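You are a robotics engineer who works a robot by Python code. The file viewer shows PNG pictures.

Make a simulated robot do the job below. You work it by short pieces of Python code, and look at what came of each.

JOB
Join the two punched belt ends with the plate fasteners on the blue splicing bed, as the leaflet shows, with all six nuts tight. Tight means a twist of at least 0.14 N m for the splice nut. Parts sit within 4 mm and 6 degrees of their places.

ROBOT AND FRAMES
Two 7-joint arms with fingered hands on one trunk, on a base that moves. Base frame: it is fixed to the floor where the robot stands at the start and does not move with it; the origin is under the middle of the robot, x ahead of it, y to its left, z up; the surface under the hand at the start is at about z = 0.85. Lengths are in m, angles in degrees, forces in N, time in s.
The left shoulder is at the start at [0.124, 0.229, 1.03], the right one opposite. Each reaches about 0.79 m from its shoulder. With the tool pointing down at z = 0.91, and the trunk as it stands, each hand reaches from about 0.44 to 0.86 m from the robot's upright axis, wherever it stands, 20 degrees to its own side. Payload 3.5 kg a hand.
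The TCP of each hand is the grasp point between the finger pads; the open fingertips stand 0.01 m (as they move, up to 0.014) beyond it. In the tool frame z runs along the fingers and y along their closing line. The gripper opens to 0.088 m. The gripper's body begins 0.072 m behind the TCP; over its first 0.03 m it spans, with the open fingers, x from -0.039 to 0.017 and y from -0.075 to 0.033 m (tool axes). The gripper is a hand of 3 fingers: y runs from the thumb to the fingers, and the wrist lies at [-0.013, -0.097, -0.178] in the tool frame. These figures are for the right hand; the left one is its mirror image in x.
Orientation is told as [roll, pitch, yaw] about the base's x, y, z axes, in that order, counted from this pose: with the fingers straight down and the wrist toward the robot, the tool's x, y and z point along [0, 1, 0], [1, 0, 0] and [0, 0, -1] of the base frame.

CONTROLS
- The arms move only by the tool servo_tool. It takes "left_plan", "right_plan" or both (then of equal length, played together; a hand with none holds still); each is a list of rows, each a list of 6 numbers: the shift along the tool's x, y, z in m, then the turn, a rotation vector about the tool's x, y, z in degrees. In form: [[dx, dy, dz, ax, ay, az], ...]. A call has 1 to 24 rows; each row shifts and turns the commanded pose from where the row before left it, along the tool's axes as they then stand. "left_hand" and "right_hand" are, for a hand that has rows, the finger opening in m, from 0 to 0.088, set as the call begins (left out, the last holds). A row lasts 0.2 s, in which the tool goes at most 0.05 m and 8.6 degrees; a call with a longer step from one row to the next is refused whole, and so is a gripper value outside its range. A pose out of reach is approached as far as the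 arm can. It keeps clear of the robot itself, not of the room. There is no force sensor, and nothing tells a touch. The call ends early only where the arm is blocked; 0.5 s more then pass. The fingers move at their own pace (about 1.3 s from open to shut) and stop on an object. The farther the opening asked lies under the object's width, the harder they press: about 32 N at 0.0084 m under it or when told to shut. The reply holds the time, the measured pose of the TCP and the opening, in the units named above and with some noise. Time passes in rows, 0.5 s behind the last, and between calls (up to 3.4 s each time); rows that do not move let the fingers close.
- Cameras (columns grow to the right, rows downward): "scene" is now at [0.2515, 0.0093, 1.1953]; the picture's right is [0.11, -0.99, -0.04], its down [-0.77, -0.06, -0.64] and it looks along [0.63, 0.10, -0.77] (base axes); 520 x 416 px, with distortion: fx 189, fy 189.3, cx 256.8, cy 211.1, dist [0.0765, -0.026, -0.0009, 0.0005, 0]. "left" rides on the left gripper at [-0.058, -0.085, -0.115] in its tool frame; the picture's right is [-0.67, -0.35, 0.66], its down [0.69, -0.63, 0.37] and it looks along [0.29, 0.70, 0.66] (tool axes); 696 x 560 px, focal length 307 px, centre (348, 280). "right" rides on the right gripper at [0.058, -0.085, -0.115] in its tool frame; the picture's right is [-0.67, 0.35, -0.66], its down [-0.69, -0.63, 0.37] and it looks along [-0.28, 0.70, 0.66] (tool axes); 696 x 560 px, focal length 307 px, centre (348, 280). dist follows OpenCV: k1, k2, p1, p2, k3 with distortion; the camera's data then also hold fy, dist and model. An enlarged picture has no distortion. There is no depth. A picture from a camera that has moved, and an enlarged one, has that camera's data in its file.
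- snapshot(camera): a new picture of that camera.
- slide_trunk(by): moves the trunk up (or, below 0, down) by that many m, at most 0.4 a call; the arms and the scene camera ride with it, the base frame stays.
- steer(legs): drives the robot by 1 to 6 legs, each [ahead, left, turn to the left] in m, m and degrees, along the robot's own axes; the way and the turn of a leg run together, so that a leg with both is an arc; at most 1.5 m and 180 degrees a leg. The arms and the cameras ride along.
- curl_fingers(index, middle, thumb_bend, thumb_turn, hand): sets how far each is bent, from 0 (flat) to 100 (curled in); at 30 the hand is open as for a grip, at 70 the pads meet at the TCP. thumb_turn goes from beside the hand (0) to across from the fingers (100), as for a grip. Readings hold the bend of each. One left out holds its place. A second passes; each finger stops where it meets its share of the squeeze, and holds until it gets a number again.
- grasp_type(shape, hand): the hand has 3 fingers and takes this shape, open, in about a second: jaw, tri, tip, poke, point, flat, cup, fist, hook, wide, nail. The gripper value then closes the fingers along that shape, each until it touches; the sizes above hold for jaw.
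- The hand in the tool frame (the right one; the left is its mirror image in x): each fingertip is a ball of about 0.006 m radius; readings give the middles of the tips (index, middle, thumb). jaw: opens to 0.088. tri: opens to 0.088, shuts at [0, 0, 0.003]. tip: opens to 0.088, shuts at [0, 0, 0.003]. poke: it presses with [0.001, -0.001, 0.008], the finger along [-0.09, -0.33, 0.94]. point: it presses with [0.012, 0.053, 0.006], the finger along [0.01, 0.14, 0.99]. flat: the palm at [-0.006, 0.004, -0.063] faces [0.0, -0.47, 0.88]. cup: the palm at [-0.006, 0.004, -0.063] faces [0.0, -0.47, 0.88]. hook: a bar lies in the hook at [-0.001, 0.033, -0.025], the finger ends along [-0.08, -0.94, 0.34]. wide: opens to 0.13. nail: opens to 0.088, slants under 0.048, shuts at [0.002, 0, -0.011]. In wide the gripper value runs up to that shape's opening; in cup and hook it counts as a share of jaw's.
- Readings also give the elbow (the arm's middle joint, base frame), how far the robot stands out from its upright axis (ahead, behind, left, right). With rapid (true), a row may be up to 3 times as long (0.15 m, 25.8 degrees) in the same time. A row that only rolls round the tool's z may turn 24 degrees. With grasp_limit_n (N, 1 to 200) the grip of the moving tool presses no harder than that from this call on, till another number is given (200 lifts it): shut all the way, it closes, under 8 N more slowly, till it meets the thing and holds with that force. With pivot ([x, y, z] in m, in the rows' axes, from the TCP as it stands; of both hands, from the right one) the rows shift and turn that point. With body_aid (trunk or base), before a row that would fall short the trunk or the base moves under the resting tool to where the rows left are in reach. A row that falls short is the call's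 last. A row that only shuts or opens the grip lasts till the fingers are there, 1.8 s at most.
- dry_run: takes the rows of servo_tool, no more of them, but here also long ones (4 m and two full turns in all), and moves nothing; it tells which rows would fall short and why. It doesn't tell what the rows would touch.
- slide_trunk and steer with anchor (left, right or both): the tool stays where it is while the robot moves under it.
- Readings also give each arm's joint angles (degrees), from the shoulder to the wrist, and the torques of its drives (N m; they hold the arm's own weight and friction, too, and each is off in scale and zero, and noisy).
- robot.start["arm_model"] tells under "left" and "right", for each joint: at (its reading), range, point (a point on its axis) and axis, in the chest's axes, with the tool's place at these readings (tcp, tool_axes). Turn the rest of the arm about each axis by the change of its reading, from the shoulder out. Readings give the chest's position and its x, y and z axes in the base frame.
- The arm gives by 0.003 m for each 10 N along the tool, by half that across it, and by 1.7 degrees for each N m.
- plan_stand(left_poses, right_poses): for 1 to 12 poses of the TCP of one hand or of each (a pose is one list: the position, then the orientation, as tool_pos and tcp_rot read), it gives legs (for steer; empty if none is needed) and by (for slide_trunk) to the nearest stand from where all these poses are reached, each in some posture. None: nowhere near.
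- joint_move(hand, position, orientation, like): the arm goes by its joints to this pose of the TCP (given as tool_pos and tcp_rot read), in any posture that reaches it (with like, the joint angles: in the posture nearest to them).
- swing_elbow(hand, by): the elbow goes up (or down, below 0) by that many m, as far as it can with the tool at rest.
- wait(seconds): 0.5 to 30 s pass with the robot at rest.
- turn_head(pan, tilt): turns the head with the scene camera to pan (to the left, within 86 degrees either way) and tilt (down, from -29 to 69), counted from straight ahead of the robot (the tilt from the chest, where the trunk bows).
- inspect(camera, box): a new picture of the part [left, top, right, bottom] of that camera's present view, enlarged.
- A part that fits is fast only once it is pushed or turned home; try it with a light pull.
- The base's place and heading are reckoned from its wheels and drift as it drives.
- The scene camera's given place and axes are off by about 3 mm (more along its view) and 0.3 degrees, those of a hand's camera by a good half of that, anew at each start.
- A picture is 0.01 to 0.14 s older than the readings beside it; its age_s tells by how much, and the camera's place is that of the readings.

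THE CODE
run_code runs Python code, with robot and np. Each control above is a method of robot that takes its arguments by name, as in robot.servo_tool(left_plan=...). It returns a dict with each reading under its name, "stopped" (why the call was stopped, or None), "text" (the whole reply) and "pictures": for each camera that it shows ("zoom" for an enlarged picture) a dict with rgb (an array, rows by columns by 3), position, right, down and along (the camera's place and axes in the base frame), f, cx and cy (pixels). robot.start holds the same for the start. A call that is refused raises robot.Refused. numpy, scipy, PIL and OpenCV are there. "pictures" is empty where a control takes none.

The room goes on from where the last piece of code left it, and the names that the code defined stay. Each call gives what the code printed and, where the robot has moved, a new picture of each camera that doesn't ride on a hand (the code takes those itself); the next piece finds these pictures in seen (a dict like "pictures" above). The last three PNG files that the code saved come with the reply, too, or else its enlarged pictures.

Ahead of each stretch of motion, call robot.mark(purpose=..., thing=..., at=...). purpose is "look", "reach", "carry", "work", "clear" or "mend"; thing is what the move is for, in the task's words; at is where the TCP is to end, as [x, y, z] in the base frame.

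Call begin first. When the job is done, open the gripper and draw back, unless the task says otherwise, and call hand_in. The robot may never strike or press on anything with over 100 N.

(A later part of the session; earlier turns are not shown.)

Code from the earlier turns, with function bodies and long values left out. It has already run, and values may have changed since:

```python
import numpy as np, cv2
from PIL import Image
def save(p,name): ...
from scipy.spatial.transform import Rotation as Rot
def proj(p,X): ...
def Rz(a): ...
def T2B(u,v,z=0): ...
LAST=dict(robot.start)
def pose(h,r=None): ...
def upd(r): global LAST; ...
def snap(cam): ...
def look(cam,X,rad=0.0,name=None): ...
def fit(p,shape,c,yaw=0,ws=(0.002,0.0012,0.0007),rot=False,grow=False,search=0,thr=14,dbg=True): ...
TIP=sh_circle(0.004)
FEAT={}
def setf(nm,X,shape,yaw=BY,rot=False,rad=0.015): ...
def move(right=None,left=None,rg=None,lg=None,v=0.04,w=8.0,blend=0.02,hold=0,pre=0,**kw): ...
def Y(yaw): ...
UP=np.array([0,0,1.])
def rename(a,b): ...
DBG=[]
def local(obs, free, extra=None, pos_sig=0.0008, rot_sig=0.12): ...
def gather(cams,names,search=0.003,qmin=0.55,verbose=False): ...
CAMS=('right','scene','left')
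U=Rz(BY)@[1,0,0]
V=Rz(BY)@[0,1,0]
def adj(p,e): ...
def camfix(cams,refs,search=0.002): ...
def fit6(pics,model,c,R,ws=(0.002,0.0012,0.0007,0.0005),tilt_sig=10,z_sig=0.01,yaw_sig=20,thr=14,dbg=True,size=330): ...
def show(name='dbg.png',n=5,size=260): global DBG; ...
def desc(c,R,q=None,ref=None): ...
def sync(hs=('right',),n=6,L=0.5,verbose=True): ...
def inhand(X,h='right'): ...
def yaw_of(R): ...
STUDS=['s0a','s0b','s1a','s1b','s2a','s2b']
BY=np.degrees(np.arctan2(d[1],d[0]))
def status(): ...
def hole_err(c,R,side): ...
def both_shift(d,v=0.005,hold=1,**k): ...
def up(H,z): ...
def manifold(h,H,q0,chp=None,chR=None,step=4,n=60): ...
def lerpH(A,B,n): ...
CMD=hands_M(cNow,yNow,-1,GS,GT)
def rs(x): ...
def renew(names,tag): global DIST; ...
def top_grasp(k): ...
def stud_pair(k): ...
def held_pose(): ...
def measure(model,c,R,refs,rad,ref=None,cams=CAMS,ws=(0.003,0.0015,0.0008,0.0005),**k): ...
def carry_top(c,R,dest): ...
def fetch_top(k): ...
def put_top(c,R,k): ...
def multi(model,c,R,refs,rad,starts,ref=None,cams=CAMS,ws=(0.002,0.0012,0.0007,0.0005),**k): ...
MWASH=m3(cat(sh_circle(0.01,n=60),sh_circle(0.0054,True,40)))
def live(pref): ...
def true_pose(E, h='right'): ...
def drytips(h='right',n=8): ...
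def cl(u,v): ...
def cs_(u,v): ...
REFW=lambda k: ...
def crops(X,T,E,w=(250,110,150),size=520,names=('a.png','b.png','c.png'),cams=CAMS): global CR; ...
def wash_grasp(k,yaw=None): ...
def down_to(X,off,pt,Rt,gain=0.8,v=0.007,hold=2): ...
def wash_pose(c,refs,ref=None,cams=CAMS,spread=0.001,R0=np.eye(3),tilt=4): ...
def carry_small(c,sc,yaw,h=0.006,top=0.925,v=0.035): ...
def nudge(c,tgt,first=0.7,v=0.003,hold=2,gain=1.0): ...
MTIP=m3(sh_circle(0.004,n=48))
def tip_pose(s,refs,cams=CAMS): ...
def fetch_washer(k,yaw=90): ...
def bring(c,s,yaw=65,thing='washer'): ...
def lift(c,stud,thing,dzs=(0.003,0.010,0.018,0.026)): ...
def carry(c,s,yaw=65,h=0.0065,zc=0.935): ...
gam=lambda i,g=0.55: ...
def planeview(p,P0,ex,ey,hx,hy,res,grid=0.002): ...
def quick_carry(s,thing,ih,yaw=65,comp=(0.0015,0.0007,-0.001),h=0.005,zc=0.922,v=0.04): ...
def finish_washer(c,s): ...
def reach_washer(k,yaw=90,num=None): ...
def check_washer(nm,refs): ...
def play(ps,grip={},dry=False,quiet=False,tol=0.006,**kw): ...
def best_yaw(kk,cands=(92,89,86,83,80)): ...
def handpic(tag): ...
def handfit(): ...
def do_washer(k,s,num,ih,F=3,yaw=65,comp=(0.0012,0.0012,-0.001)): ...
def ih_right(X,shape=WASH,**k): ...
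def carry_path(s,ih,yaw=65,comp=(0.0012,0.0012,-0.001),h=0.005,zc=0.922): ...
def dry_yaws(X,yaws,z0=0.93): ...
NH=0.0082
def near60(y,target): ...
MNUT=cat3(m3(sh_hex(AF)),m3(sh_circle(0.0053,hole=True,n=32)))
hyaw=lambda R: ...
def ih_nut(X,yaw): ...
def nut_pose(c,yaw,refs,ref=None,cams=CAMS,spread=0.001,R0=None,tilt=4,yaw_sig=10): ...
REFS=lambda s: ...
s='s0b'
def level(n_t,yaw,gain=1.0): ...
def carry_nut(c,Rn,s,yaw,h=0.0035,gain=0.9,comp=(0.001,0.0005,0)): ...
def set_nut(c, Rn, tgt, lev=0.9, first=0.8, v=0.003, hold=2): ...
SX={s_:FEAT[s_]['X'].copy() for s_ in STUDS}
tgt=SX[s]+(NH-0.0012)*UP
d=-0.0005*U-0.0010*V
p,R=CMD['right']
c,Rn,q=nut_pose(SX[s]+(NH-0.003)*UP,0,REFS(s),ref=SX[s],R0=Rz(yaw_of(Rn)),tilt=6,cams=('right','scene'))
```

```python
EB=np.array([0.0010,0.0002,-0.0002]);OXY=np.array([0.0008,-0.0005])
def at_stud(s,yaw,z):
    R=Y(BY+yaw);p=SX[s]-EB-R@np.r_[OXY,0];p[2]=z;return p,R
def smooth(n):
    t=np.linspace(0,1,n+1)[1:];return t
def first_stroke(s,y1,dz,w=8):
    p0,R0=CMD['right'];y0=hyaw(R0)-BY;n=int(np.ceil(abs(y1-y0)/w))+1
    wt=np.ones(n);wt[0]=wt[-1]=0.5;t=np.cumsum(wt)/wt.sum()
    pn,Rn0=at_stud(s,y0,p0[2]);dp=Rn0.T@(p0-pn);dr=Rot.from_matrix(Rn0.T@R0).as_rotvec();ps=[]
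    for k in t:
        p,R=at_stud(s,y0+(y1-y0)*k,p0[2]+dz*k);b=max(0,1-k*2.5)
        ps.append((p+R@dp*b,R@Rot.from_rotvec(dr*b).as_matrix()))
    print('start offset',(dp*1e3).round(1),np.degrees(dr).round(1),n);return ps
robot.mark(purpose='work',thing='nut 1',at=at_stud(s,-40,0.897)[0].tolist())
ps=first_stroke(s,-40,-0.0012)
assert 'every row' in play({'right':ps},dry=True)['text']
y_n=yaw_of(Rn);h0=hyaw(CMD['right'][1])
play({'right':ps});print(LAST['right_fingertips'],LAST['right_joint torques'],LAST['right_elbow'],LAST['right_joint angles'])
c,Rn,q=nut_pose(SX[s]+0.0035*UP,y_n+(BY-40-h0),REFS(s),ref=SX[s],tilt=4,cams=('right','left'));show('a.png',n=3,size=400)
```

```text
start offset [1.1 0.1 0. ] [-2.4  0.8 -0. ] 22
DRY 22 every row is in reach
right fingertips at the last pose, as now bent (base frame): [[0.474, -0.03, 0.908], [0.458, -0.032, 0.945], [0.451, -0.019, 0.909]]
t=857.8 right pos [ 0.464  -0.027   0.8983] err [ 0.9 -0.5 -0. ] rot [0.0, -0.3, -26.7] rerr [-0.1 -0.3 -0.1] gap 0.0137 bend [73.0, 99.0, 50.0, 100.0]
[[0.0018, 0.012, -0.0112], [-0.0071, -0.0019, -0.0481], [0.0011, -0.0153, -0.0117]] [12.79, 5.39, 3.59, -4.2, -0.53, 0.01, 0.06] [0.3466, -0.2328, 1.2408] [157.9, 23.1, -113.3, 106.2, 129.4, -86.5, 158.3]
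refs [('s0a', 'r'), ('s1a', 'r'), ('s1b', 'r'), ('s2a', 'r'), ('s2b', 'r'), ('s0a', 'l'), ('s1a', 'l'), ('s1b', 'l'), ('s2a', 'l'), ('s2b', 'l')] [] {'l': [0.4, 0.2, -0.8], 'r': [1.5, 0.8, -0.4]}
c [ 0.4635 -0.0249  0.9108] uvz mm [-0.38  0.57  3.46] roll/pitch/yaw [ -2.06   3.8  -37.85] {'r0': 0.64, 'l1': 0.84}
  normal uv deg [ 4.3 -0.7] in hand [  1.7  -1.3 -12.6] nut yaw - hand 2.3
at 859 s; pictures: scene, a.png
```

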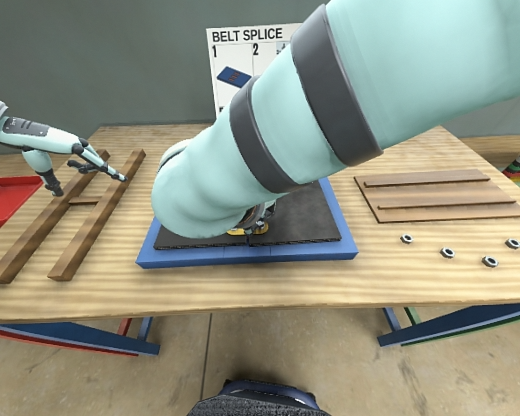

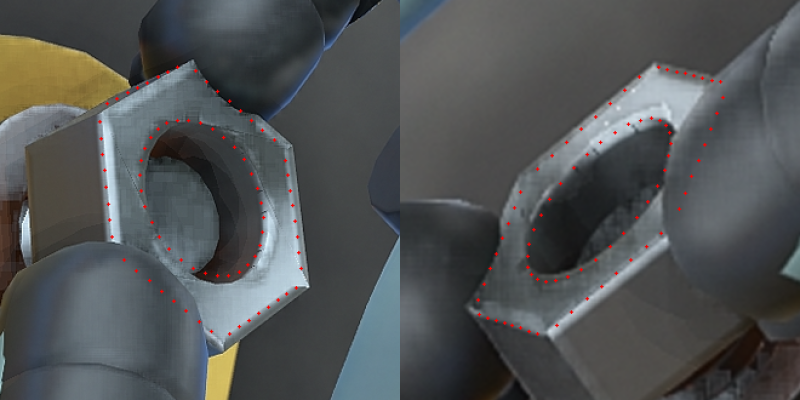

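```python
def arc(s,y0,y1,z0,z1,w):
    n=int(np.ceil(abs(y1-y0)/w))+1;wt=np.ones(n);wt[0]=wt[-1]=0.5;t=np.cumsum(wt)/wt.sum()
    return [at_stud(s,y0+(y1-y0)*k,z0+(z1-z0)*k) for k in t]
cy=lambda:hyaw(CMD['right'][1])-BY
z=CMD['right'][0][2]
ps=[CMD['right']]+arc(s,cy(),140,z,z-0.0007,15)
print(play({'right':ps},dry=True)['text'][:0])
try:
    play({'right':ps},{'right':0.030})
except robot.Refused as e:
    print('refused',e)
print(LAST['right_fingertips'],LAST['right_elbow'],LAST['right_joint angles'])
if abs(cy()-140)<1:
    c,Rn,q=nut_pose(SX[s]+0.0035*UP,yaw_of(Rn),REFS(s),ref=SX[s],tilt=4,cams=('right','scene'));show('a.png',n=3,size=400)
```

```text
DRY 14 every row is in reach
right fingertips at the last pose, as now bent (base frame): [[0.451, -0.023, 0.907], [0.468, -0.019, 0.944], [0.474, -0.033, 0.908]]

t=865.5 right pos [ 0.4623 -0.0249  0.8963] err [-0.7 -0.3 -1.3] rot [0.1, -0.3, 153.5] rerr [0.  0.3 0.1] gap 0.0301 bend [66.0, 93.0, 48.0, 100.0]
[[0.0007, 0.0211, -0.0103], [-0.0074, -0.0031, -0.0395], [0.0008, -0.022, -0.0122]] [0.4574, -0.3274, 1.0425] [110.2, 34.0, -68.4, 81.4, 163.5, -106.0, -41.8]
refs [('s1a', 'r'), ('s1b', 'r'), ('s0a', 's'), ('s1a', 's'), ('s2a', 's'), ('n1', 's')] [] {'r': [1.1, 0.6, -0.0], 's': [0.1, 0.3, -0.4]}
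c [ 0.4633 -0.0256  0.9112] uvz mm [-0.78 -0.05  3.81] roll/pitch/yaw [  0.5   -0.47 -36.79] {'r0': 0.71, 's1': 0.86}
  normal uv deg [-0.7 -0.1] in hand [  0.2  -1.1 -14.9] nut yaw - hand 3.1
at 867 s; pictures: scene, a.png
```

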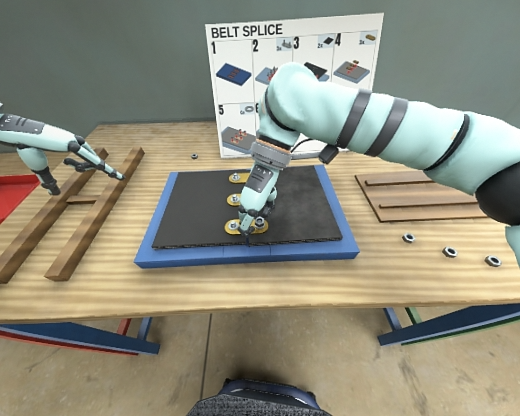

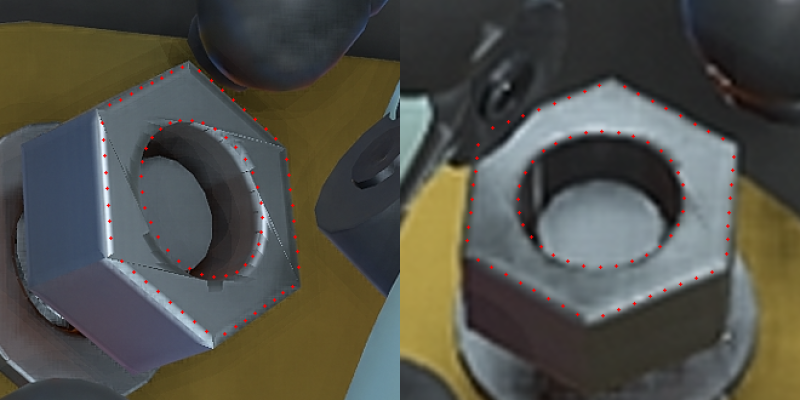

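```python
SX[s]=SX[s]-0.0004*U
def turn(s,y1,dz,F=10,w=15):
    z=CMD['right'][0][2];ps=[CMD['right']]+arc(s,cy(),y1,z,z+dz,w)
    play({'right':ps},{'right':0.0},grasp_limit_n=F)
def back(s,y1,dz=0,w=18,g=0.030):
    z=CMD['right'][0][2];ps=[CMD['right']]+arc(s,cy(),y1,z,z+dz,w)
    play({'right':ps},{'right':g})
turn(s,-50,-0.0008);print(LAST['right_fingertips'],LAST['right_joint torques'])
c,Rn,q=nut_pose(SX[s]+0.003*UP,BY-50,REFS(s),ref=SX[s],tilt=4,cams=('right','left'));show('a.png',n=3,size=400)
```

```text
t=873.1 right pos [ 0.4628 -0.0286  0.8948] err [ 0.2 -2.  -2. ] rot [0.2, -0.1, -36.6] rerr [ 0.1 -0.2 -0. ] gap 0.0114 bend [74.0, 100.0, 50.0, 100.0]
[[0.0021, 0.01, -0.0106], [-0.0071, -0.0014, -0.05], [0.0023, -0.0144, -0.0122]] [12.1, 5.99, 3.15, -4.52, -0.89, -0.08, 0.06]
refs [('s0a', 'r'), ('s1a', 'r'), ('s1b', 'r'), ('s2a', 'r'), ('s2b', 'r'), ('s0a', 'l'), ('s1a', 'l'), ('s1b', 'l'), ('s2a', 'l'), ('s2b', 'l')] [('s0a', 'right', 0.29), ('s1a', 'right', 0.29)] {'l': [0.3, 0.0, -0.2], 'r': [-0.2, -0.2, 0.9]}
c [ 0.4631 -0.0251  0.9098] uvz mm [-0.48  0.48  2.44] roll/pitch/yaw [ -0.07   0.43 -36.91] {'r0': 0.61, 'l1': 0.8}
  normal uv deg [ 0.4 -0.2] in hand [  3.   -1.8 -15. ] nut yaw - hand 13.1
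at 875 s; pictures: scene, a.png
```

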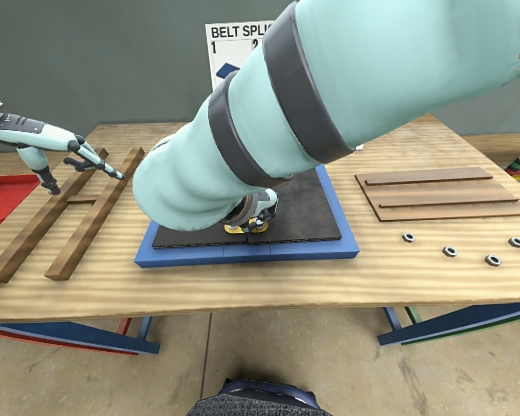

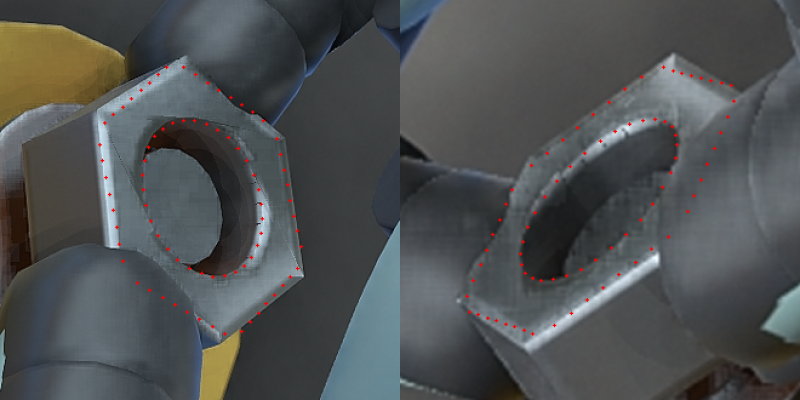

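```python
ZMIN=0.8945;SEAT=-0.0019
def nut_state(s,zguess,yguess,cams=('right','left'),name='a.png'):
    E,_=camfix(cams,REFS(s));c0=SX[s]+zguess*UP;pics=[adj(p,E[p['cam']]) for p in (look(cam,c0,0.02) for cam in cams) if p is not None];best=None
    for dz in (0,-0.0008,0.0008):
        for dy in (0,15,30,45):
            try:o=fit6(pics,MNUT,c0+dz*UP,Rz(yguess+dy),ws=(0.0012,0.0008,0.0005),dbg=False,tilt_sig=0.5,yaw_sig=20)
            except Exception:continue
            sc=sum(o[2].values())
            if best is None or sc>best[0]:best=(sc,o)
    c,R,q=fit6(pics,MNUT,best[1][0],best[1][1],ws=(0.0005,0.0004),tilt_sig=0.5);show(name,n=3,size=330)
    y=yaw_of(R)-BY;hy=hyaw(pose('right')[1])-BY;d=Rz(-BY)@(c-SX[s])*1e3;lag=(y-hy+10)%60-10
    print('NUT uvz',d.round(2),'yaw %.1f hand %.1f lag %.1f'%(hy+lag,hy,lag),q,'in hand',inhand(c),'tq',LAST['right_joint torques'][4:])
    return c[2]-SX[s][2],hy+lag,sum(q.values())
_cf=camfix
def camfix(cams,refs,search=0.002,quiet=True):
    o,_=gather(cams,refs,search);DBG.clear()
    X,E,bad=local(o,{})
    if not quiet:print('refs',[(x[0],x[1]['cam'][0]) for x in o],bad,{k[0][0]:(v[:3]*1e3).round(1).tolist() for k,v in E.items()})
    return {c:E.get((c,LAST['clock']),np.zeros(6)) for c in cams},o
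def regrip_yaw(ny,ymax):
    y=ny+60*np.floor((ymax+7-ny)/60);return min(y-2,ymax)
def cycle(s,h,ny,ymax,ymin,pitch=0.0018,F=10):
    y0=regrip_yaw(ny,ymax);zt=max(SX[s][2]+h-0.0137,ZMIN);back(s,y0,zt-CMD['right'][0][2])
    dz=pitch*(y0-ymin-8)/360;turn(s,ymin,max(zt-dz,ZMIN)-zt,F=F)
    return nut_state(s,h-dz,BY+ymin+8)
h,ny=0.00244,-36.9
for i in range(2):
    h,ny,qq=cycle(s,h,ny,138,-52)
```

```text
t=880.6 right pos [ 0.4623 -0.025   0.8947] err [-0.3 -0.3 -1.4] rot [0.0, -0.4, 151.8] rerr [0.2 0.4 0.4] gap 0.0296 bend [66.0, 93.0, 48.0, 100.0]
t=885.1 right pos [ 0.4634 -0.0275  0.8935] err [ 0.9 -0.9 -1.7] rot [0.1, 0.0, -38.8] rerr [ 0.1 -0.1 -0.2] gap 0.0108 bend [73.0, 100.0, 50.0, 100.0]
NUT uvz [-0.13  0.44  1.87] yaw -46.8 hand -52.2 lag 5.4 {'r0': 0.61, 'l1': 0.74} in hand [  2.   -1.5 -15.8] tq [0.05, 0.14, -0.02]
t=892.7 right pos [ 0.4626 -0.025   0.8929] err [-0.1 -0.3 -2.7] rot [0.0, -0.2, 144.7] rerr [0.1 0.2 0.1] gap 0.0301 bend [66.0, 93.0, 47.0, 100.0]
t=897.2 right pos [ 0.4638 -0.0273  0.8937] err [ 1.3 -0.7 -1. ] rot [0.4, 0.0, -38.4] rerr [ 0.3 -0.2  0.2] gap 0.0123 bend [73.0, 100.0, 50.0, 100.0]
NUT uvz [0.08 0.48 0.75] yaw -11.5 hand -51.8 lag 40.3 {'r0': 0.71, 'l1': 0.69} in hand [  1.8  -1.6 -14.4] tq [-0.34, 0.06, 0.06]
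at 899 s; pictures: scene, a.png
```

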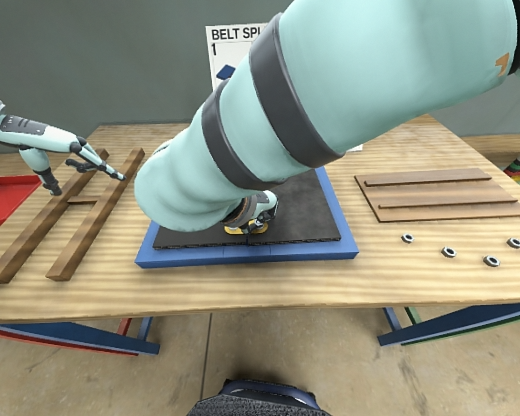

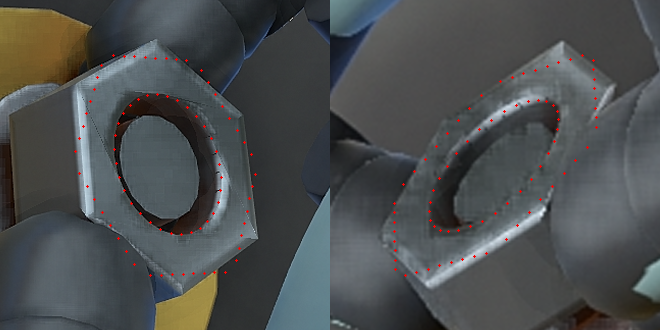

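```python
def hex_score(pics,c,yaws):
    out=np.zeros(len(yaws));ss=np.linspace(-0.0038,0.0038,13);rr=np.arange(0.0072,0.00921,0.0002)
    for p in pics:
        ppm=p['f']/((c-p['position'])@p['along'])*1e-3;im=cv2.GaussianBlur(p['rgb'].astype(np.float32),(0,0),max(0.7,0.12*ppm))
        a=np.radians(np.array(yaws)[:,None]+60*np.arange(6)[None]);n=np.stack([np.cos(a),np.sin(a),0*a],-1);t=np.stack([-np.sin(a),np.cos(a),0*a],-1)
        X=c+n[:,:,None,None]*rr[None,None,:,None,None]+t[:,:,None,None]*ss[None,None,None,:,None];uv=proj(p,X.reshape(-1,len(ss),3)).astype(np.float32)
        v=cv2.remap(im,uv[...,0],uv[...,1],cv2.INTER_LINEAR,borderMode=cv2.BORDER_REPLICATE).reshape(len(yaws),6,len(rr),len(ss),3)
        g=np.clip(v[:,:,2:]-v[:,:,:-2],-40,40);out+=np.linalg.norm(np.median(g,axis=3),axis=-1).max(2).sum(1)
    return out
def nut_state(s,zguess,cams=('right','left'),name='a.png'):
    E,_=camfix(cams,REFS(s));c0=SX[s]+zguess*UP;pics=[adj(p,E[p['cam']]) for p in (look(cam,c0,0.02) for cam in cams) if p is not None];best=None
    ys=np.arange(0,60,1.5)
    for dz in (0,-0.0008,0.0008):
        y=ys[hex_score(pics,c0+dz*UP,ys).argmax()]
        try:o=fit6(pics,MNUT,c0+dz*UP,Rz(y),ws=(0.001,0.0007,0.0005),dbg=False,tilt_sig=0.3,yaw_sig=1)
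        except Exception:continue
        sc=sum(o[2].values())
        if best is None or sc>best[0]:best=(sc,o)
    c=best[1][0];sc=hex_score(pics,c,ys);y=ys[sc.argmax()]
    c,R,q=fit6(pics,MNUT,c,Rz(y),ws=(0.0005,0.0004),tilt_sig=0.3,yaw_sig=1);show(name,n=3,size=330)
    y=yaw_of(R)-BY;hy=hyaw(pose('right')[1])-BY;d=Rz(-BY)@(c-SX[s])*1e3;lag=(y-hy+10)%60-10
    print('NUT uvz',d.round(2),'yaw %.1f hand %.1f lag %.1f peak %.1f'%(hy+lag,hy,lag,sc.max()/np.median(sc)),q,'in hand',inhand(c),'tq',LAST['right_joint torques'][4:])
    return c[2]-SX[s][2],hy+lag,sum(q.values())
FULL={};h,ny,qq=nut_state(s,0.0008)
```

```text
NUT uvz [ 0.42 -0.47  0.2 ] yaw -48.3 hand -51.8 lag 3.5 peak 2.3 {'r0': 0.68, 'l1': 0.8} in hand [  1.5  -0.6 -13.9] tq [-0.34, 0.06, 0.06]
at 902 s; pictures: a.png
```

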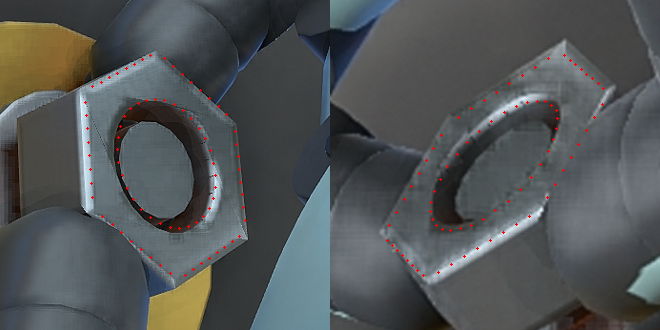

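```python
ZMIN=0.8950
def cycle(s,h,ny,ymax,ymin,pitch=0.0016,F=10):
    y0=regrip_yaw(ny,ymax);zt=max(SX[s][2]+h-0.0137,ZMIN);back(s,y0,zt-CMD['right'][0][2])
    dz=pitch*(y0-ymin-5)/360;turn(s,ymin,max(zt-dz,ZMIN)-zt,F=F)
    return nut_state(s,max(h-dz,SEAT))
h=0.0007
for i in range(2):
    h,ny,qq=cycle(s,h,ny,135,-50)
    if ny-cy()>14 or ny-cy()<-3 or h<SEAT+0.0004:break
```

```text
t=908.3 right pos [ 0.4616 -0.0243  0.8913] err [-1.1  0.4 -3.7] rot [0.1, -0.2, 143.3] rerr [0.  0.2 0.2] gap 0.0309 bend [67.0, 93.0, 49.0, 100.0]
t=912.7 right pos [ 0.4632 -0.0277  0.8921] err [ 0.6 -1.1 -2.9] rot [0.0, -0.2, -36.6] rerr [-0.1 -0.2 -0. ] gap 0.0116 bend [74.0, 100.0, 50.0, 100.0]
NUT uvz [ 0.26  0.07 -0.01] yaw -40.3 hand -50.0 lag 9.7 peak 1.9 {'r0': 0.66, 'l1': 0.84} in hand [  2.3  -0.8 -15.3] tq [0.06, 0.07, 0.01]
STOPPED clock: 919.8
left_tool_pos: [0.4423, 0.2625, 0.976]
left_tcp_rot: [-0.2, 0.0, -56.5]
left_finger_gap: 0.0795
left_shape: tip
left_bend: [32.0, 93.0, 33.0, 97.0]
left_fingertips: [[0.0001, 0.0456, 0.0032], [0.0075, -0.0029, -0.0385], [0.0005, -0.0506, 0.0011]]
left_joint angles: [66.9, 111.8, -33.3, 108.2, 159.3, -80.4, -17.6]
left_joint torques: [4.59, 8.51, 4.77, -2.0, 0.27, 0.25, -0.06]
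left_elbow: [0.1226, 0.4194, 1.1078]
right_tool_pos: [0.4746, -0.0233, 0.8971]
right_tcp_rot: [-0.6, -0.4, 115.8]
right_finger_gap: 0.0324
right_shape: nail
right_bend: [68.0, 93.0, 43.0, 100.0]
right_fingertips: [[0.002, 0.0204, -0.0108], [-0.0063, -0.0028, -0.0393], [0.001, -0.0243, -0.0114]]
right_joint angles: [111.4, 45.6, -73.5, 96.3, 142.2, -72.4, -21.0]
right_joint torques: [16.58, 3.54, 7.36, 0.14, 0.24, 0.26, 0.01]
right_elbow: [0.4499, -0.3856, 1.0626]
right joints allow a turn about the tool's z of: [160.0, -40.0]
trunk travel left (down, up): [-0.099, 0.356]
robot x, y, heading: [0.0025, -0.1113, 5.1]
stands out: [0.576, 0.244, 0.589, 0.371]
chest position: [0.0736, -0.1053, 1.0071]
chest axes: [[0.9408, 0.0859, -0.328], [-0.0908, 0.9959, 0.0004], [0.3266, 0.0295, 0.9447]]
head pan, tilt: [6.9, 31.2]
stopped in row 12 (right hand): the arm was blocked; the commanded pose is now the measured one
Traceback (most recent call last):
  File "code188", line 4, in cycle
    y0=regrip_yaw(ny,ymax);zt=max(SX[s][2]+h-0.0137,ZMIN);back(s,y0,zt-CMD['right'][0][2])
                                                          ~~~~^^^^^^^^^^^^^^^^^^^^^^^^^^^^
  File "code185", line 8, in back
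    play({'right':ps},{'right':g})
    ~~~~^^^^^^^^^^^^^^^^^^^^^^^^^^
  File "code143", line 8, in play
    r=_play0({h:ps[h][k:k+24] for h in ps},grip if k==0 else {},quiet=quiet or k+24<n,**kw)
  File "code23", line 56, in play
    raise RuntimeError('stopped')
RuntimeError: stopped
at 920 s; pictures: scene, a.png
```

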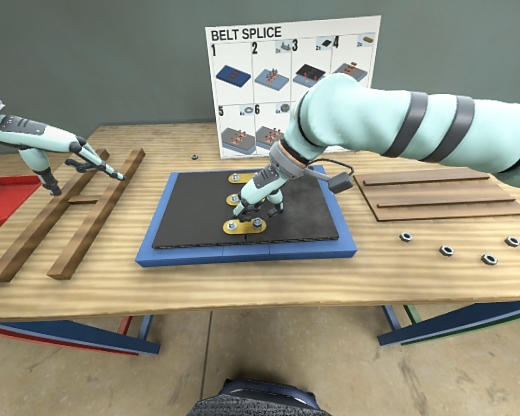

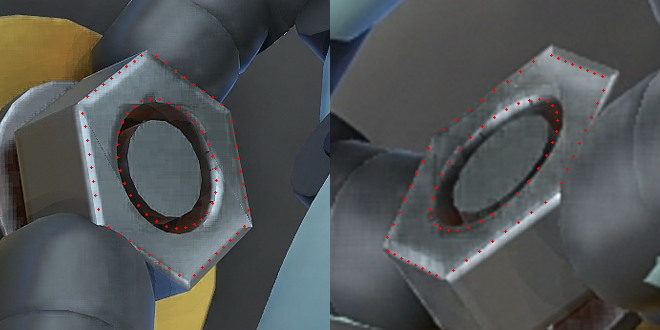

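```python
FULL={}
X=T2B(-0.07,0,0.9)
ims=[look(c_,X,0.06) for c_ in CAMS]
Image.fromarray(np.hstack([cv2.resize(i['rgb'],(660,530)) for i in ims[1:]])).save('a.png');save(snap('right'),'b.png')
o,fs=gather(('scene','left'),STUDS+live('n'),0.006);DBG.clear()
for nm_,p,X in o:print(nm_,p['cam'],(Rz(-BY)@(X-FEAT[nm_]['X'])*1e3).round(1))
```

```text
s0a scene [-2.4  2.1  0. ]
s0b scene [-1.8  2.1  0. ]
s1a scene [-0.3  0.3  0. ]
s2a scene [-0.5  0.5  0. ]
n1 scene [-0.1 -0.   0. ]
n2 scene [-0.1 -0.   0. ]
n3 scene [-0.1 -0.2  0. ]
s0a left [-2.9  0.1  0. ]
s0b left [-2.4 -0.2  0. ]
s1a left [-0.6 -1.4  0. ]
s1b left [-0.5 -1.8  0. ]
s2a left [-0.4 -1.1  0. ]
s2b left [-0.4 -1.6  0. ]
n1 left [-1.1 -3.9  0. ]
at 925 s; pictures: a.png, b.png
```

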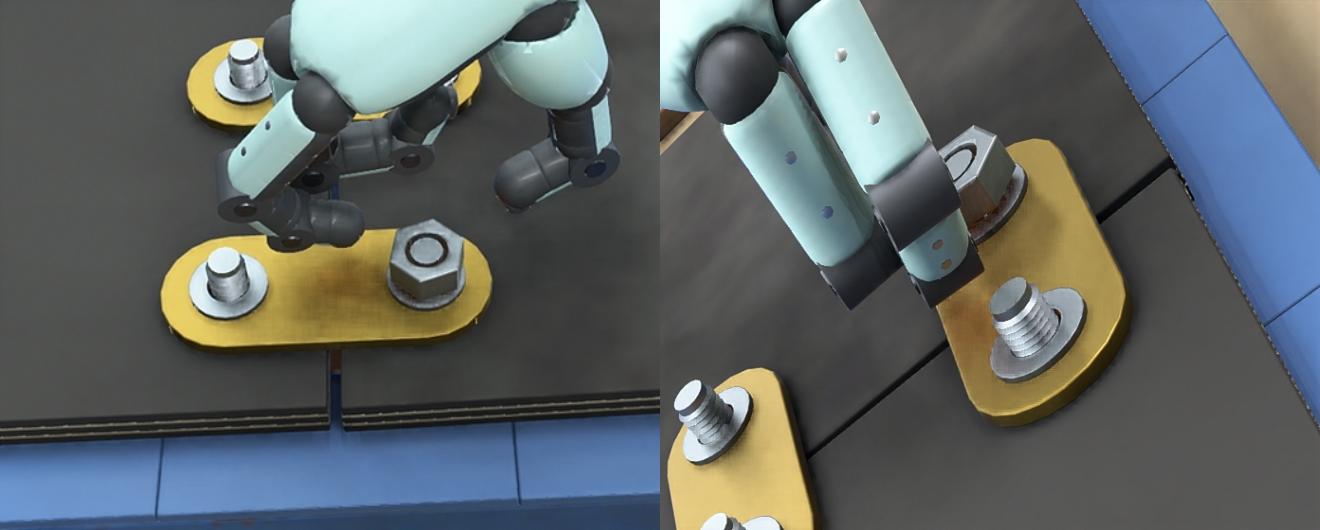

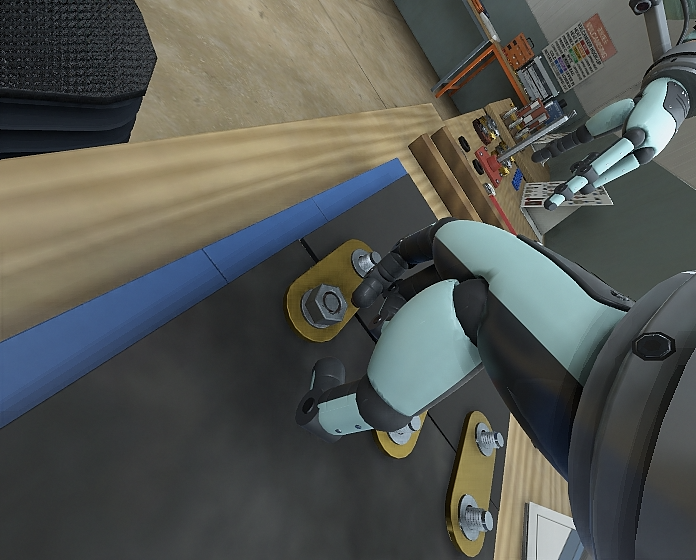

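```python
sync(('right',),8)
FULL={}
refs=['s1a','s1b','s2a','s2b','n1','n2','n3']
E,o=camfix(CAMS,refs,search=0.003,quiet=False)
X0=FEAT['s0a']['X']-0.0022*U+0.0017*V
pics=[adj(look(c_,X0,0.02),E[c_]) for c_ in ('scene','left')]
c,R,q=fit6(pics,MTIP,X0,np.eye(3),ws=(0.001,0.0006,0.0004),tilt_sig=0.01,yaw_sig=0.01,z_sig=0.003);desc(c,R,q,FEAT['s0a']['X']);ca=c
c,R,q=fit6(pics,MWASH,c-0.0101*UP,np.eye(3),ws=(0.001,0.0006,0.0004),tilt_sig=4,yaw_sig=0.01,z_sig=0.003);desc(c,R,q,FEAT['s0a']['X'])
X0=FEAT['s0b']['X']-0.0016*U+0.0017*V
pics=[adj(look(c_,X0,0.02),E[c_]) for c_ in ('scene','right')]
c,R,q=fit6(pics,MTIP,X0,np.eye(3),ws=(0.0006,0.0004),tilt_sig=0.01,yaw_sig=0.01,z_sig=0.003);desc(c,R,q,FEAT['s0b']['X']);cb=c
ys=np.arange(0,60,1.5);y=ys[hex_score(pics,c,ys).argmax()]
c,R,q=fit6(pics,MNUT,c,Rz(y),ws=(0.001,0.0006,0.0004),tilt_sig=4,yaw_sig=1);desc(c,R,q,FEAT['s0b']['X'])
show('a.png',n=4,size=300);print(np.linalg.norm(ca-cb))
```

```text
sync right true-my [ 2.65  2.79 -1.33] [-0.02 -0.08  0.06] reading-true [-2.65 -2.79  1.33] [ 0.02  0.08 -0.06] rms 0.86
refs [('s1b', 'r'), ('s2a', 'r'), ('s2b', 'r'), ('s1a', 's'), ('s2a', 's'), ('s2b', 's'), ('n1', 's'), ('n2', 's'), ('n3', 's'), ('s1a', 'l'), ('s1b', 'l'), ('s2a', 'l'), ('s2b', 'l'), ('n1', 'l')] [] {'l': [0.5, 0.7, -0.3], 'r': [1.1, 0.4, 0.1], 's': [0.2, -0.1, -0.4]}
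c [0.4501 0.0247 0.9076] uvz mm [-2.18  1.83  0.16] roll/pitch/yaw [ -0.     0.   -13.43] {'s0': 1.0, 'l1': 1.0}
c [0.4498 0.0249 0.8975] uvz mm [-2.42  2.11 -9.9 ] roll/pitch/yaw [  0.04   0.25 -13.43] {'s0': 0.65, 'l1': 0.89}
c [ 0.4619 -0.0238  0.9072] uvz mm [-1.39  1.89 -0.2 ] roll/pitch/yaw [ -0.     0.   -13.43] {'s0': 0.98, 'r1': 1.0}
c [ 0.4619 -0.0239  0.9074] uvz mm [-1.45  1.83  0.05] roll/pitch/yaw [-2.5  -1.21 18.  ] {'s0': 0.82, 'r1': 0.9}
0.049940880894302354
at 930 s; pictures: scene, a.png
```

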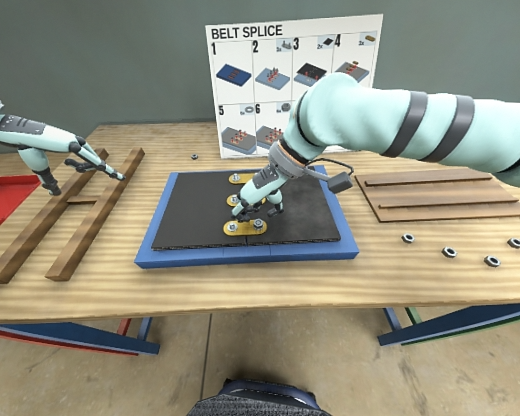

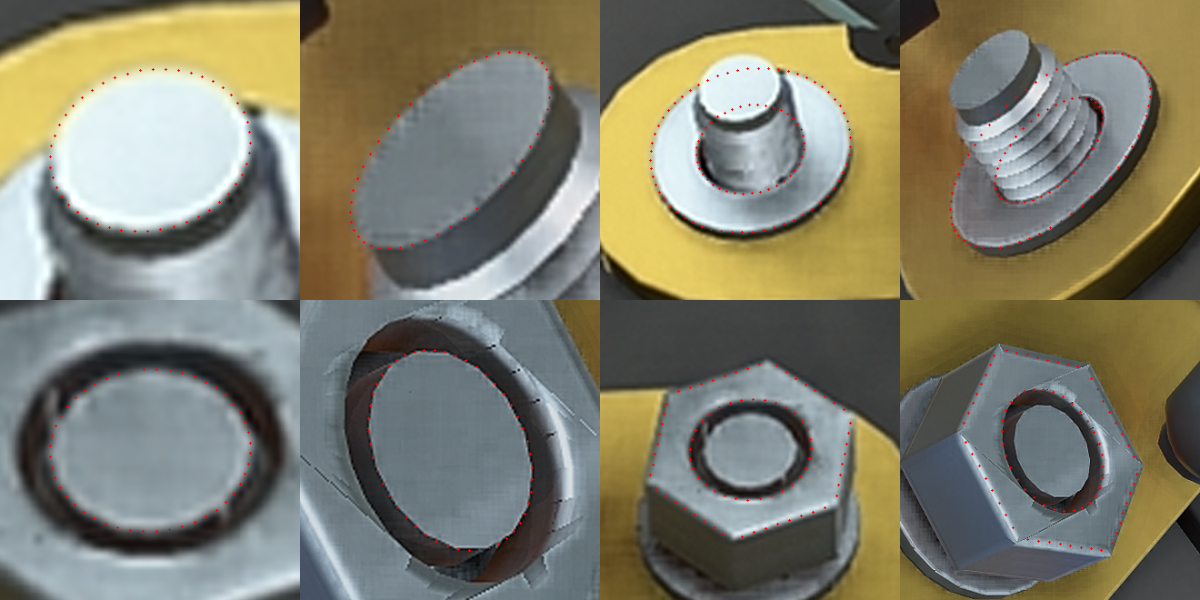

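```python
rename('s0a','o2_s0a');rename('s0b','o2_s0b')
setf('s0a',np.r_[ca[:2],0.9074],FEAT['s1a']['shape'],rad=FEAT['s1a']['rad']);setf('s0b',np.r_[cb[:2],0.9074],FEAT['s1a']['shape'],rad=FEAT['s1a']['rad'])
for k_ in ('s0a','s0b'):
    SX[k_]=FEAT[k_]['X'].copy()
    if 'qmin' in FEAT['s1a']:FEAT[k_]['qmin']=FEAT['s1a']['qmin']
r=upd(robot.wait(seconds=0.5));print(r['robot x, y, heading'],r['right_tool_pos'],r['right_tcp_rot'])
sync(('right',),8)
robot.mark(purpose='mend',thing='nut 1',at=at_stud(s,133,0.8952)[0].tolist())
p,R=CMD['right'];y0=cy()
W=[(p+0.003*UP,R),at_stud(s,y0+15,0.900),at_stud(s,133,0.900),at_stud(s,133,0.8952)]
move(right=W,v=0.005,w=7,blend=0.002,hold=2)
sync(('right',),8)
h,ny,qq=nut_state(s,0.0,cams=('right','scene'))
```

```text
[0.0016, -0.1133, 5.4] [0.4757, -0.0215, 0.8961] [-0.5, -0.3, 116.0]
sync right true-my [-0.04 -0.97 -0.08] [0.01 0.01 0.  ] reading-true [-1.51 -0.03  0.41] [-0.13  0.12  0.13] rms 0.45
t=934.7 right pos [ 0.4607 -0.0236  0.893 ] err [-0.3 -0.5 -2.2] rot [0.0, -0.1, 146.5] rerr [0.1 0.1 0.1] gap 0.0341 bend [64.0, 93.0, 43.0, 100.0]
sync right true-my [ 0.03  0.23 -0.01] [-0.01  0.    0.01] reading-true [-0.3  -0.76 -2.19] [0.06 0.08 0.07] rms 0.45
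NUT uvz [-0.49 -0.2   0.7 ] yaw 138.6 hand 133.1 lag 5.5 peak 1.7 {'r0': 0.71, 's1': 0.89} in hand [ -0.   -0.9 -15.1] tq [0.3, 0.26, 0.02]
at 936 s; pictures: scene, a.png
```

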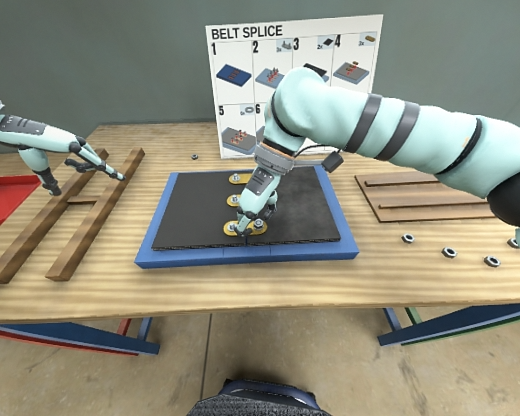

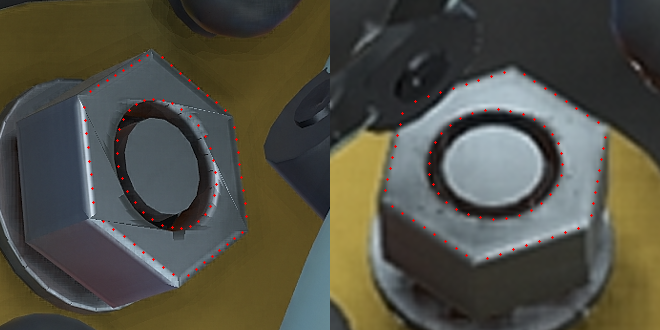

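```python
ZLOW=0.8940  # lowest TCP reading with the nails still on top of the washer
def turn(s,y1,dz,F=10,w=15,zwant=None):
    p,R=CMD['right'];z=p[2];pre=[]
    if zwant is not None:
        e=zwant-pose('right')[0][2]
        if abs(e)>0.0007: z+=0.7*e;pre=[(np.r_[p[:2],z],R)]
    ps=pre+[(np.r_[p[:2],z],R)]+arc(s,cy(),y1,z,z+dz,w)
    play({'right':ps},{'right':0.0},grasp_limit_n=F)
def back(s,y1,z1,w=18,g=0.030,zup=0.9015):
    p,R=CMD['right'];y0=cy();n=int(np.ceil(abs(y1-y0)/w))+2;wt=np.ones(n);wt[0]=0.25;wt[1]=0.75;wt[-1]=0.25;wt[-2]=0.75;t=np.cumsum(wt)/wt.sum()
    zu=max(zup,z1,p[2]);zs=np.full(n,zu);zs[0]=p[2]+0.7*(zu-p[2]);zs[-1]=z1+0.3*(zu-z1);zs[-2]=z1+0.8*(zu-z1)
    ps=[CMD['right']]+[at_stud(s,y0+(y1-y0)*k,z) for k,z in zip(t,zs)]+[at_stud(s,y1,z1)]
    play({'right':ps},{'right':g})
def cycle(s,h,ny,ymax,ymin,pitch=0.0016,F=10,cams=('right','left')):
    y0=regrip_yaw(ny,ymax);zw=max(SX[s][2]+h-0.0148,ZLOW);back(s,y0,zw+0.0015)
    dz=min(pitch*(y0-ymin-5)/360,zw-ZLOW);turn(s,ymin,-dz,F=F,zwant=zw)
    return nut_state(s,max(h-pitch/2,SEAT),cams)
robot.mark(purpose='work',thing='nut 1',at=at_stud(s,-47,0.895)[0].tolist())
turn(s,-47,0,zwant=ZLOW);print(LAST['right_fingertips'])
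h,ny,qq=nut_state(s,-0.0007)
```

```text
t=940.6 right pos [ 0.4611 -0.0265  0.8963] err [ 0.2 -1.6  0.4] rot [0.3, -0.2, -33.6] rerr [ 0.1 -0.3 -0. ] gap 0.0108 bend [73.0, 100.0, 50.0, 100.0]
[[0.0026, 0.0109, -0.0085], [-0.0069, -0.004, -0.0489], [0.0015, -0.0142, -0.0114]]
NUT uvz [-0.12 -1.33 -1.12] yaw -47.0 hand -47.0 lag 0.1 peak 2.0 {'r0': 0.61, 'l1': 0.74} in hand [  1.8   0.1 -10. ] tq [-0.29, -0.02, 0.01]
at 942 s; pictures: scene, a.png
```

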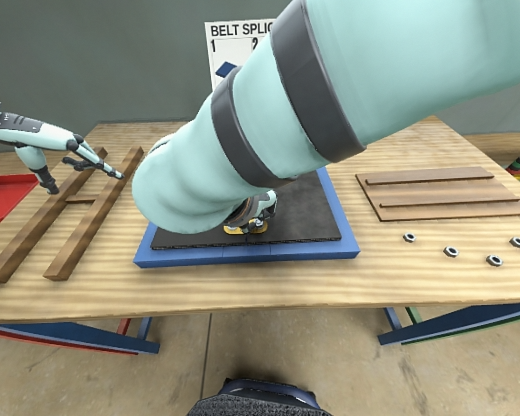

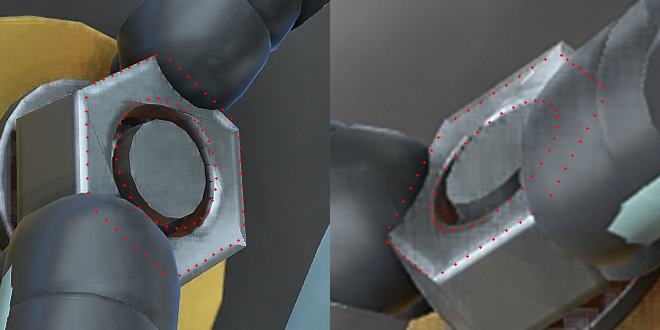

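```python
SX[s]=SX[s]-0.0009*V
y0=regrip_yaw(ny,135);back(s,y0,ZLOW+0.001);print(LAST['right_joint torques'])
turn(s,45,0,zwant=ZLOW);print(LAST['right_fingertips'])
h,ny,qq=nut_state(s,-0.0014,cams=CAMS)
```

```text
t=949.1 right pos [ 0.461  -0.0242  0.8946] err [-0.2 -0.3 -0.4] rot [0.2, -0.2, 144.5] rerr [-0.   0.3  0. ] gap 0.0302 bend [66.0, 93.0, 47.0, 100.0]
[17.5, 3.46, 7.34, 0.3, 0.36, 0.18, 0.0]
t=952.2 right pos [ 0.4622 -0.0261  0.8948] err [ 0.1 -1.2 -0.2] rot [0.3, 0.0, 58.3] rerr [ 0.2  0.3 -0.1] gap 0.0109 bend [73.0, 100.0, 50.0, 100.0]
[[0.0021, 0.0115, -0.0104], [-0.0073, -0.0022, -0.0489], [0.0011, -0.0151, -0.0121]]
NUT uvz [-0.87 -0.44  0.08] yaw 50.4 hand 44.9 lag 5.5 peak 1.6 {'r0': 0.25, 's1': 0.62, 'l2': 0.71} in hand [  1.2   0.3 -12.7] tq [-0.34, 0.08, 0.0]
at 954 s; pictures: scene, a.png
```

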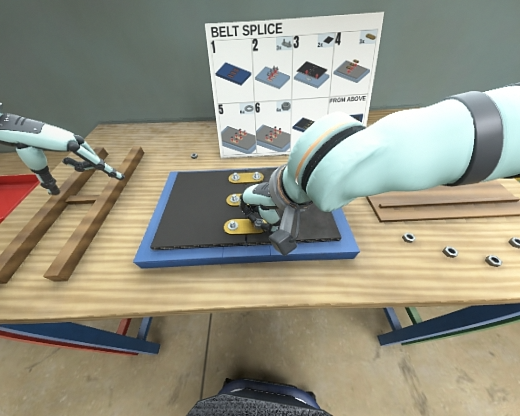

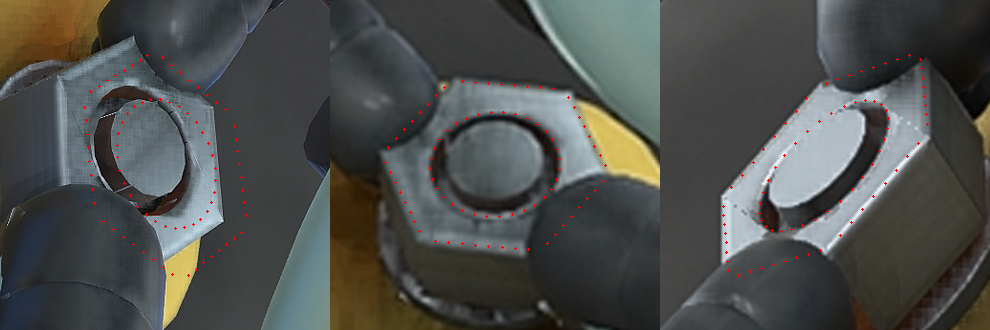

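```python
def hex_sc2(p,c,y):
    return hex_score([p],c,[y])[0]
def nut_rel(s,cams=CAMS,hr=(-0.003,0.0015),name='a.png',verbose=True):
    out=[];ims=[];ys=np.arange(0,60,2.0);E,_=camfix(cams,REFS(s))
    for cam in cams:
        p=look(cam,SX[s],0.02)
        if p is None:continue
        p=adj(p,E[cam]);best=None
        for dx in (0,-1,1):
          for dy in (0,-1,1):
            f=fit(p,TIP,SX[s]+[dx*0.0009,dy*0.0009,0],ws=(0.0008,0.0005,0.0004),dbg=False)
            if f and (best is None or f['q']>best['q']+0.02):best=f
        f=best
        if f is None or f['q']<0.6:continue
        hs=np.arange(hr[0],hr[1],0.0002);S=np.array([hex_score([p],f['c']+h_*UP,ys) for h_ in hs]);i,j=np.unravel_index(S.argmax(),S.shape)
        c,R,q=fit6([p],MNUT,f['c']+hs[i]*UP,Rz(ys[j]),ws=(0.0007,0.0005),tilt_sig=0.1,yaw_sig=2,z_sig=0.00001,size=300)
        d=f['c']-p['position'];d/=np.linalg.norm(d);e=(c-f['c'])[:2];hh=hs[i]-(e@d[:2])/(d[:2]@d[:2])*d[2]*1.0
        out.append((cam,f['c'],hh,yaw_of(R),f['q'],list(q.values())[0]))
    show(name,n=3,size=300);hy=hyaw(pose('right')[1])
    for o in out:
        if verbose:print('  ',o[0],'tip',(Rz(-BY)@(o[1]-SX[s])*1e3).round(2)[:2],'h %.2f lag %.1f q %.2f %.2f'%(o[2]*1e3,(o[3]-hy+10)%60-10,o[4],o[5]))
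    return out
FULL={};o=nut_rel(s)
```

```text
right tip [-2.25  1.03] h -0.62 lag 1.0 q 0.96 0.46
   scene tip [-0.47 -0.32] h -0.98 lag 3.0 q 0.98 0.62
   left tip [-0.65 -1.63] h -0.99 lag 2.2 q 0.98 0.65
at 961 s; pictures: a.png
```

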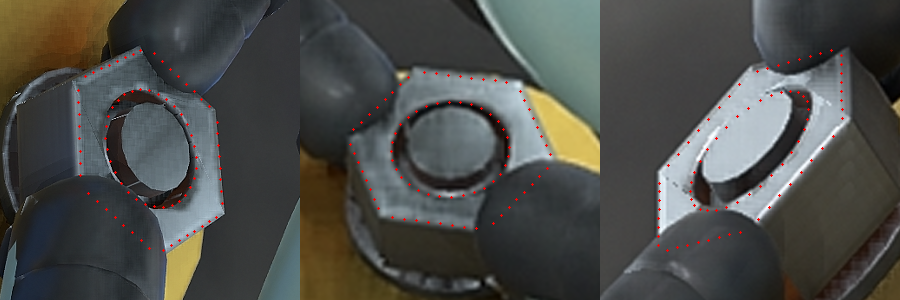

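```python
FEAT['s0a']['gone']=True
z=CMD['right'][0][2];play({'right':arc(s,cy(),-47,z,z-0.0005,12)});print(LAST['right_fingertips'],LAST['right_joint torques'])
o=nut_rel(s,cams=('right','left'))
```

```text
t=965.0 right pos [ 0.4612 -0.026   0.8953] err [ 0.1 -0.2  0.8] rot [0.0, 0.3, -33.3] rerr [0.2 0.3 0.3] gap 0.0122 bend [73.0, 100.0, 50.0, 100.0]
[[0.0036, 0.0109, -0.0105], [-0.0073, -0.0022, -0.0489], [0.0031, -0.0145, -0.012]] [13.22, 5.14, 5.1, -3.5, 0.03, 0.16, 0.02]
   right tip [-0.31  0.94] h -0.75 lag 0.4 q 0.94 0.54
   left tip [-0.26  0.98] h -1.31 lag 0.1 q 0.88 0.66
at 967 s; pictures: scene, a.png
```

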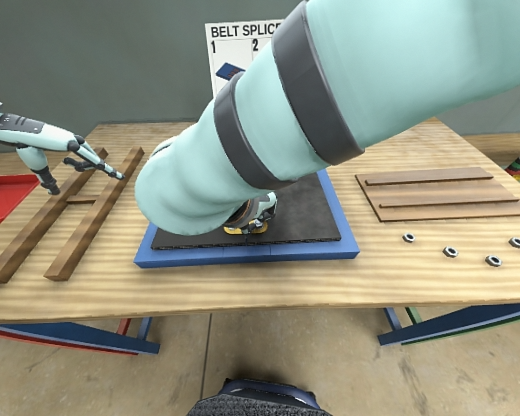

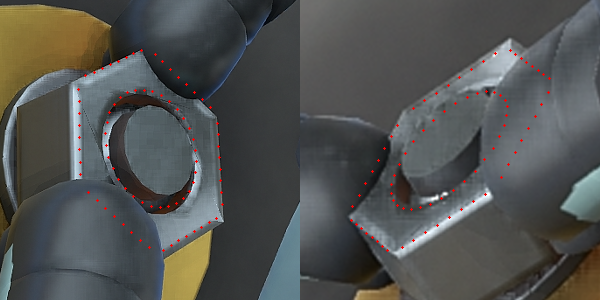

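```python
SX[s]=SX[s]+0.0005*V-0.0003*U
ny=cy()+0.3;y0=regrip_yaw(ny,135);back(s,y0,ZLOW+0.0005);print(LAST['right_joint torques'])
turn(s,y0-60,0,zwant=ZLOW);print(LAST['right_fingertips'],LAST['right_joint torques'])
o=nut_rel(s)
```

```text
Traceback (most recent call last):
  File "code196", line 3, in <module>
    ny=cy()+0.3;y0=regrip_yaw(ny,135);back(s,y0,ZLOW+0.0005);print(LAST['right_joint torques'])
                                      ~~~~^^^^^^^^^^^^^^^^^^
  File "code192", line 14, in back
    play({'right':ps},{'right':g})
    ~~~~^^^^^^^^^^^^^^^^^^^^^^^^^^
  File "code143", line 8, in play
    r=_play0({h:ps[h][k:k+24] for h in ps},grip if k==0 else {},quiet=quiet or k+24<n,**kw)
  File "code23", line 51, in play
    r=upd(robot.servo_tool(**a,**kw))
          ~~~~~~~~~~~~~~~~^^^^^^^^^^
Refused: row 3 steps farther than a row can; nothing moved
at 969 s; pictures: scene
```

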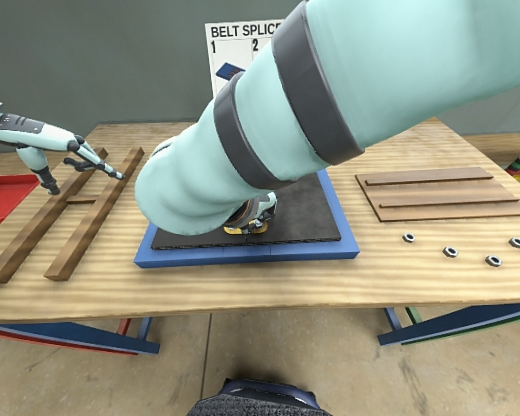

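```python
def back(s,y1,z1,w=20,g=0.030,zup=0.9015):
    p,R=CMD['right'];y0=cy();D=y1-y0-15;n=int(np.ceil(D/w));ys=np.r_[y0+7.5,y0+7.5+D*np.arange(1,n+1)/n,y1,y1]
    zu=max(zup,z1,p[2]);zs=np.full(len(ys),zu);zs[-2]=z1+0.45*(zu-z1);zs[-1]=z1
    play({'right':[CMD['right']]+[at_stud(s,y,z) for y,z in zip(ys,zs)]},{'right':g})
back(s,y0,ZLOW+0.0005);print(LAST['right_joint torques'])
turn(s,y0-60,0,zwant=ZLOW);print(LAST['right_fingertips'],LAST['right_joint torques'])
o=nut_rel(s)
```

```text
t=975.3 right pos [ 0.4609 -0.023   0.8943] err [ 0.1  0.5 -0.2] rot [0.3, -0.2, 144.6] rerr [-0.1  0.3 -0.1] gap 0.0307 bend [66.0, 93.0, 47.0, 100.0]
[17.47, 3.36, 7.15, 0.24, 0.28, 0.25, 0.04]
t=978.0 right pos [ 0.4621 -0.024   0.8943] err [ 0.5  0.  -0.2] rot [0.3, -0.1, 84.6] rerr [ 0.1  0.3 -0.1] gap 0.0115 bend [73.0, 100.0, 50.0, 100.0]
[[0.0018, 0.0112, -0.0099], [-0.0072, -0.0025, -0.0494], [0.0011, -0.0152, -0.0118]] [14.81, 2.62, 8.08, -0.7, 0.34, 0.3, 0.04]
   right tip [-0.44  0.11] h -0.68 lag -0.7 q 0.88 0.47
   scene tip [-0.03 -0.29] h -1.74 lag 4.4 q 0.98 0.68
   left tip [-0.07 -0.42] h -1.46 lag 2.8 q 0.96 0.51
at 982 s; pictures: scene, a.png
```

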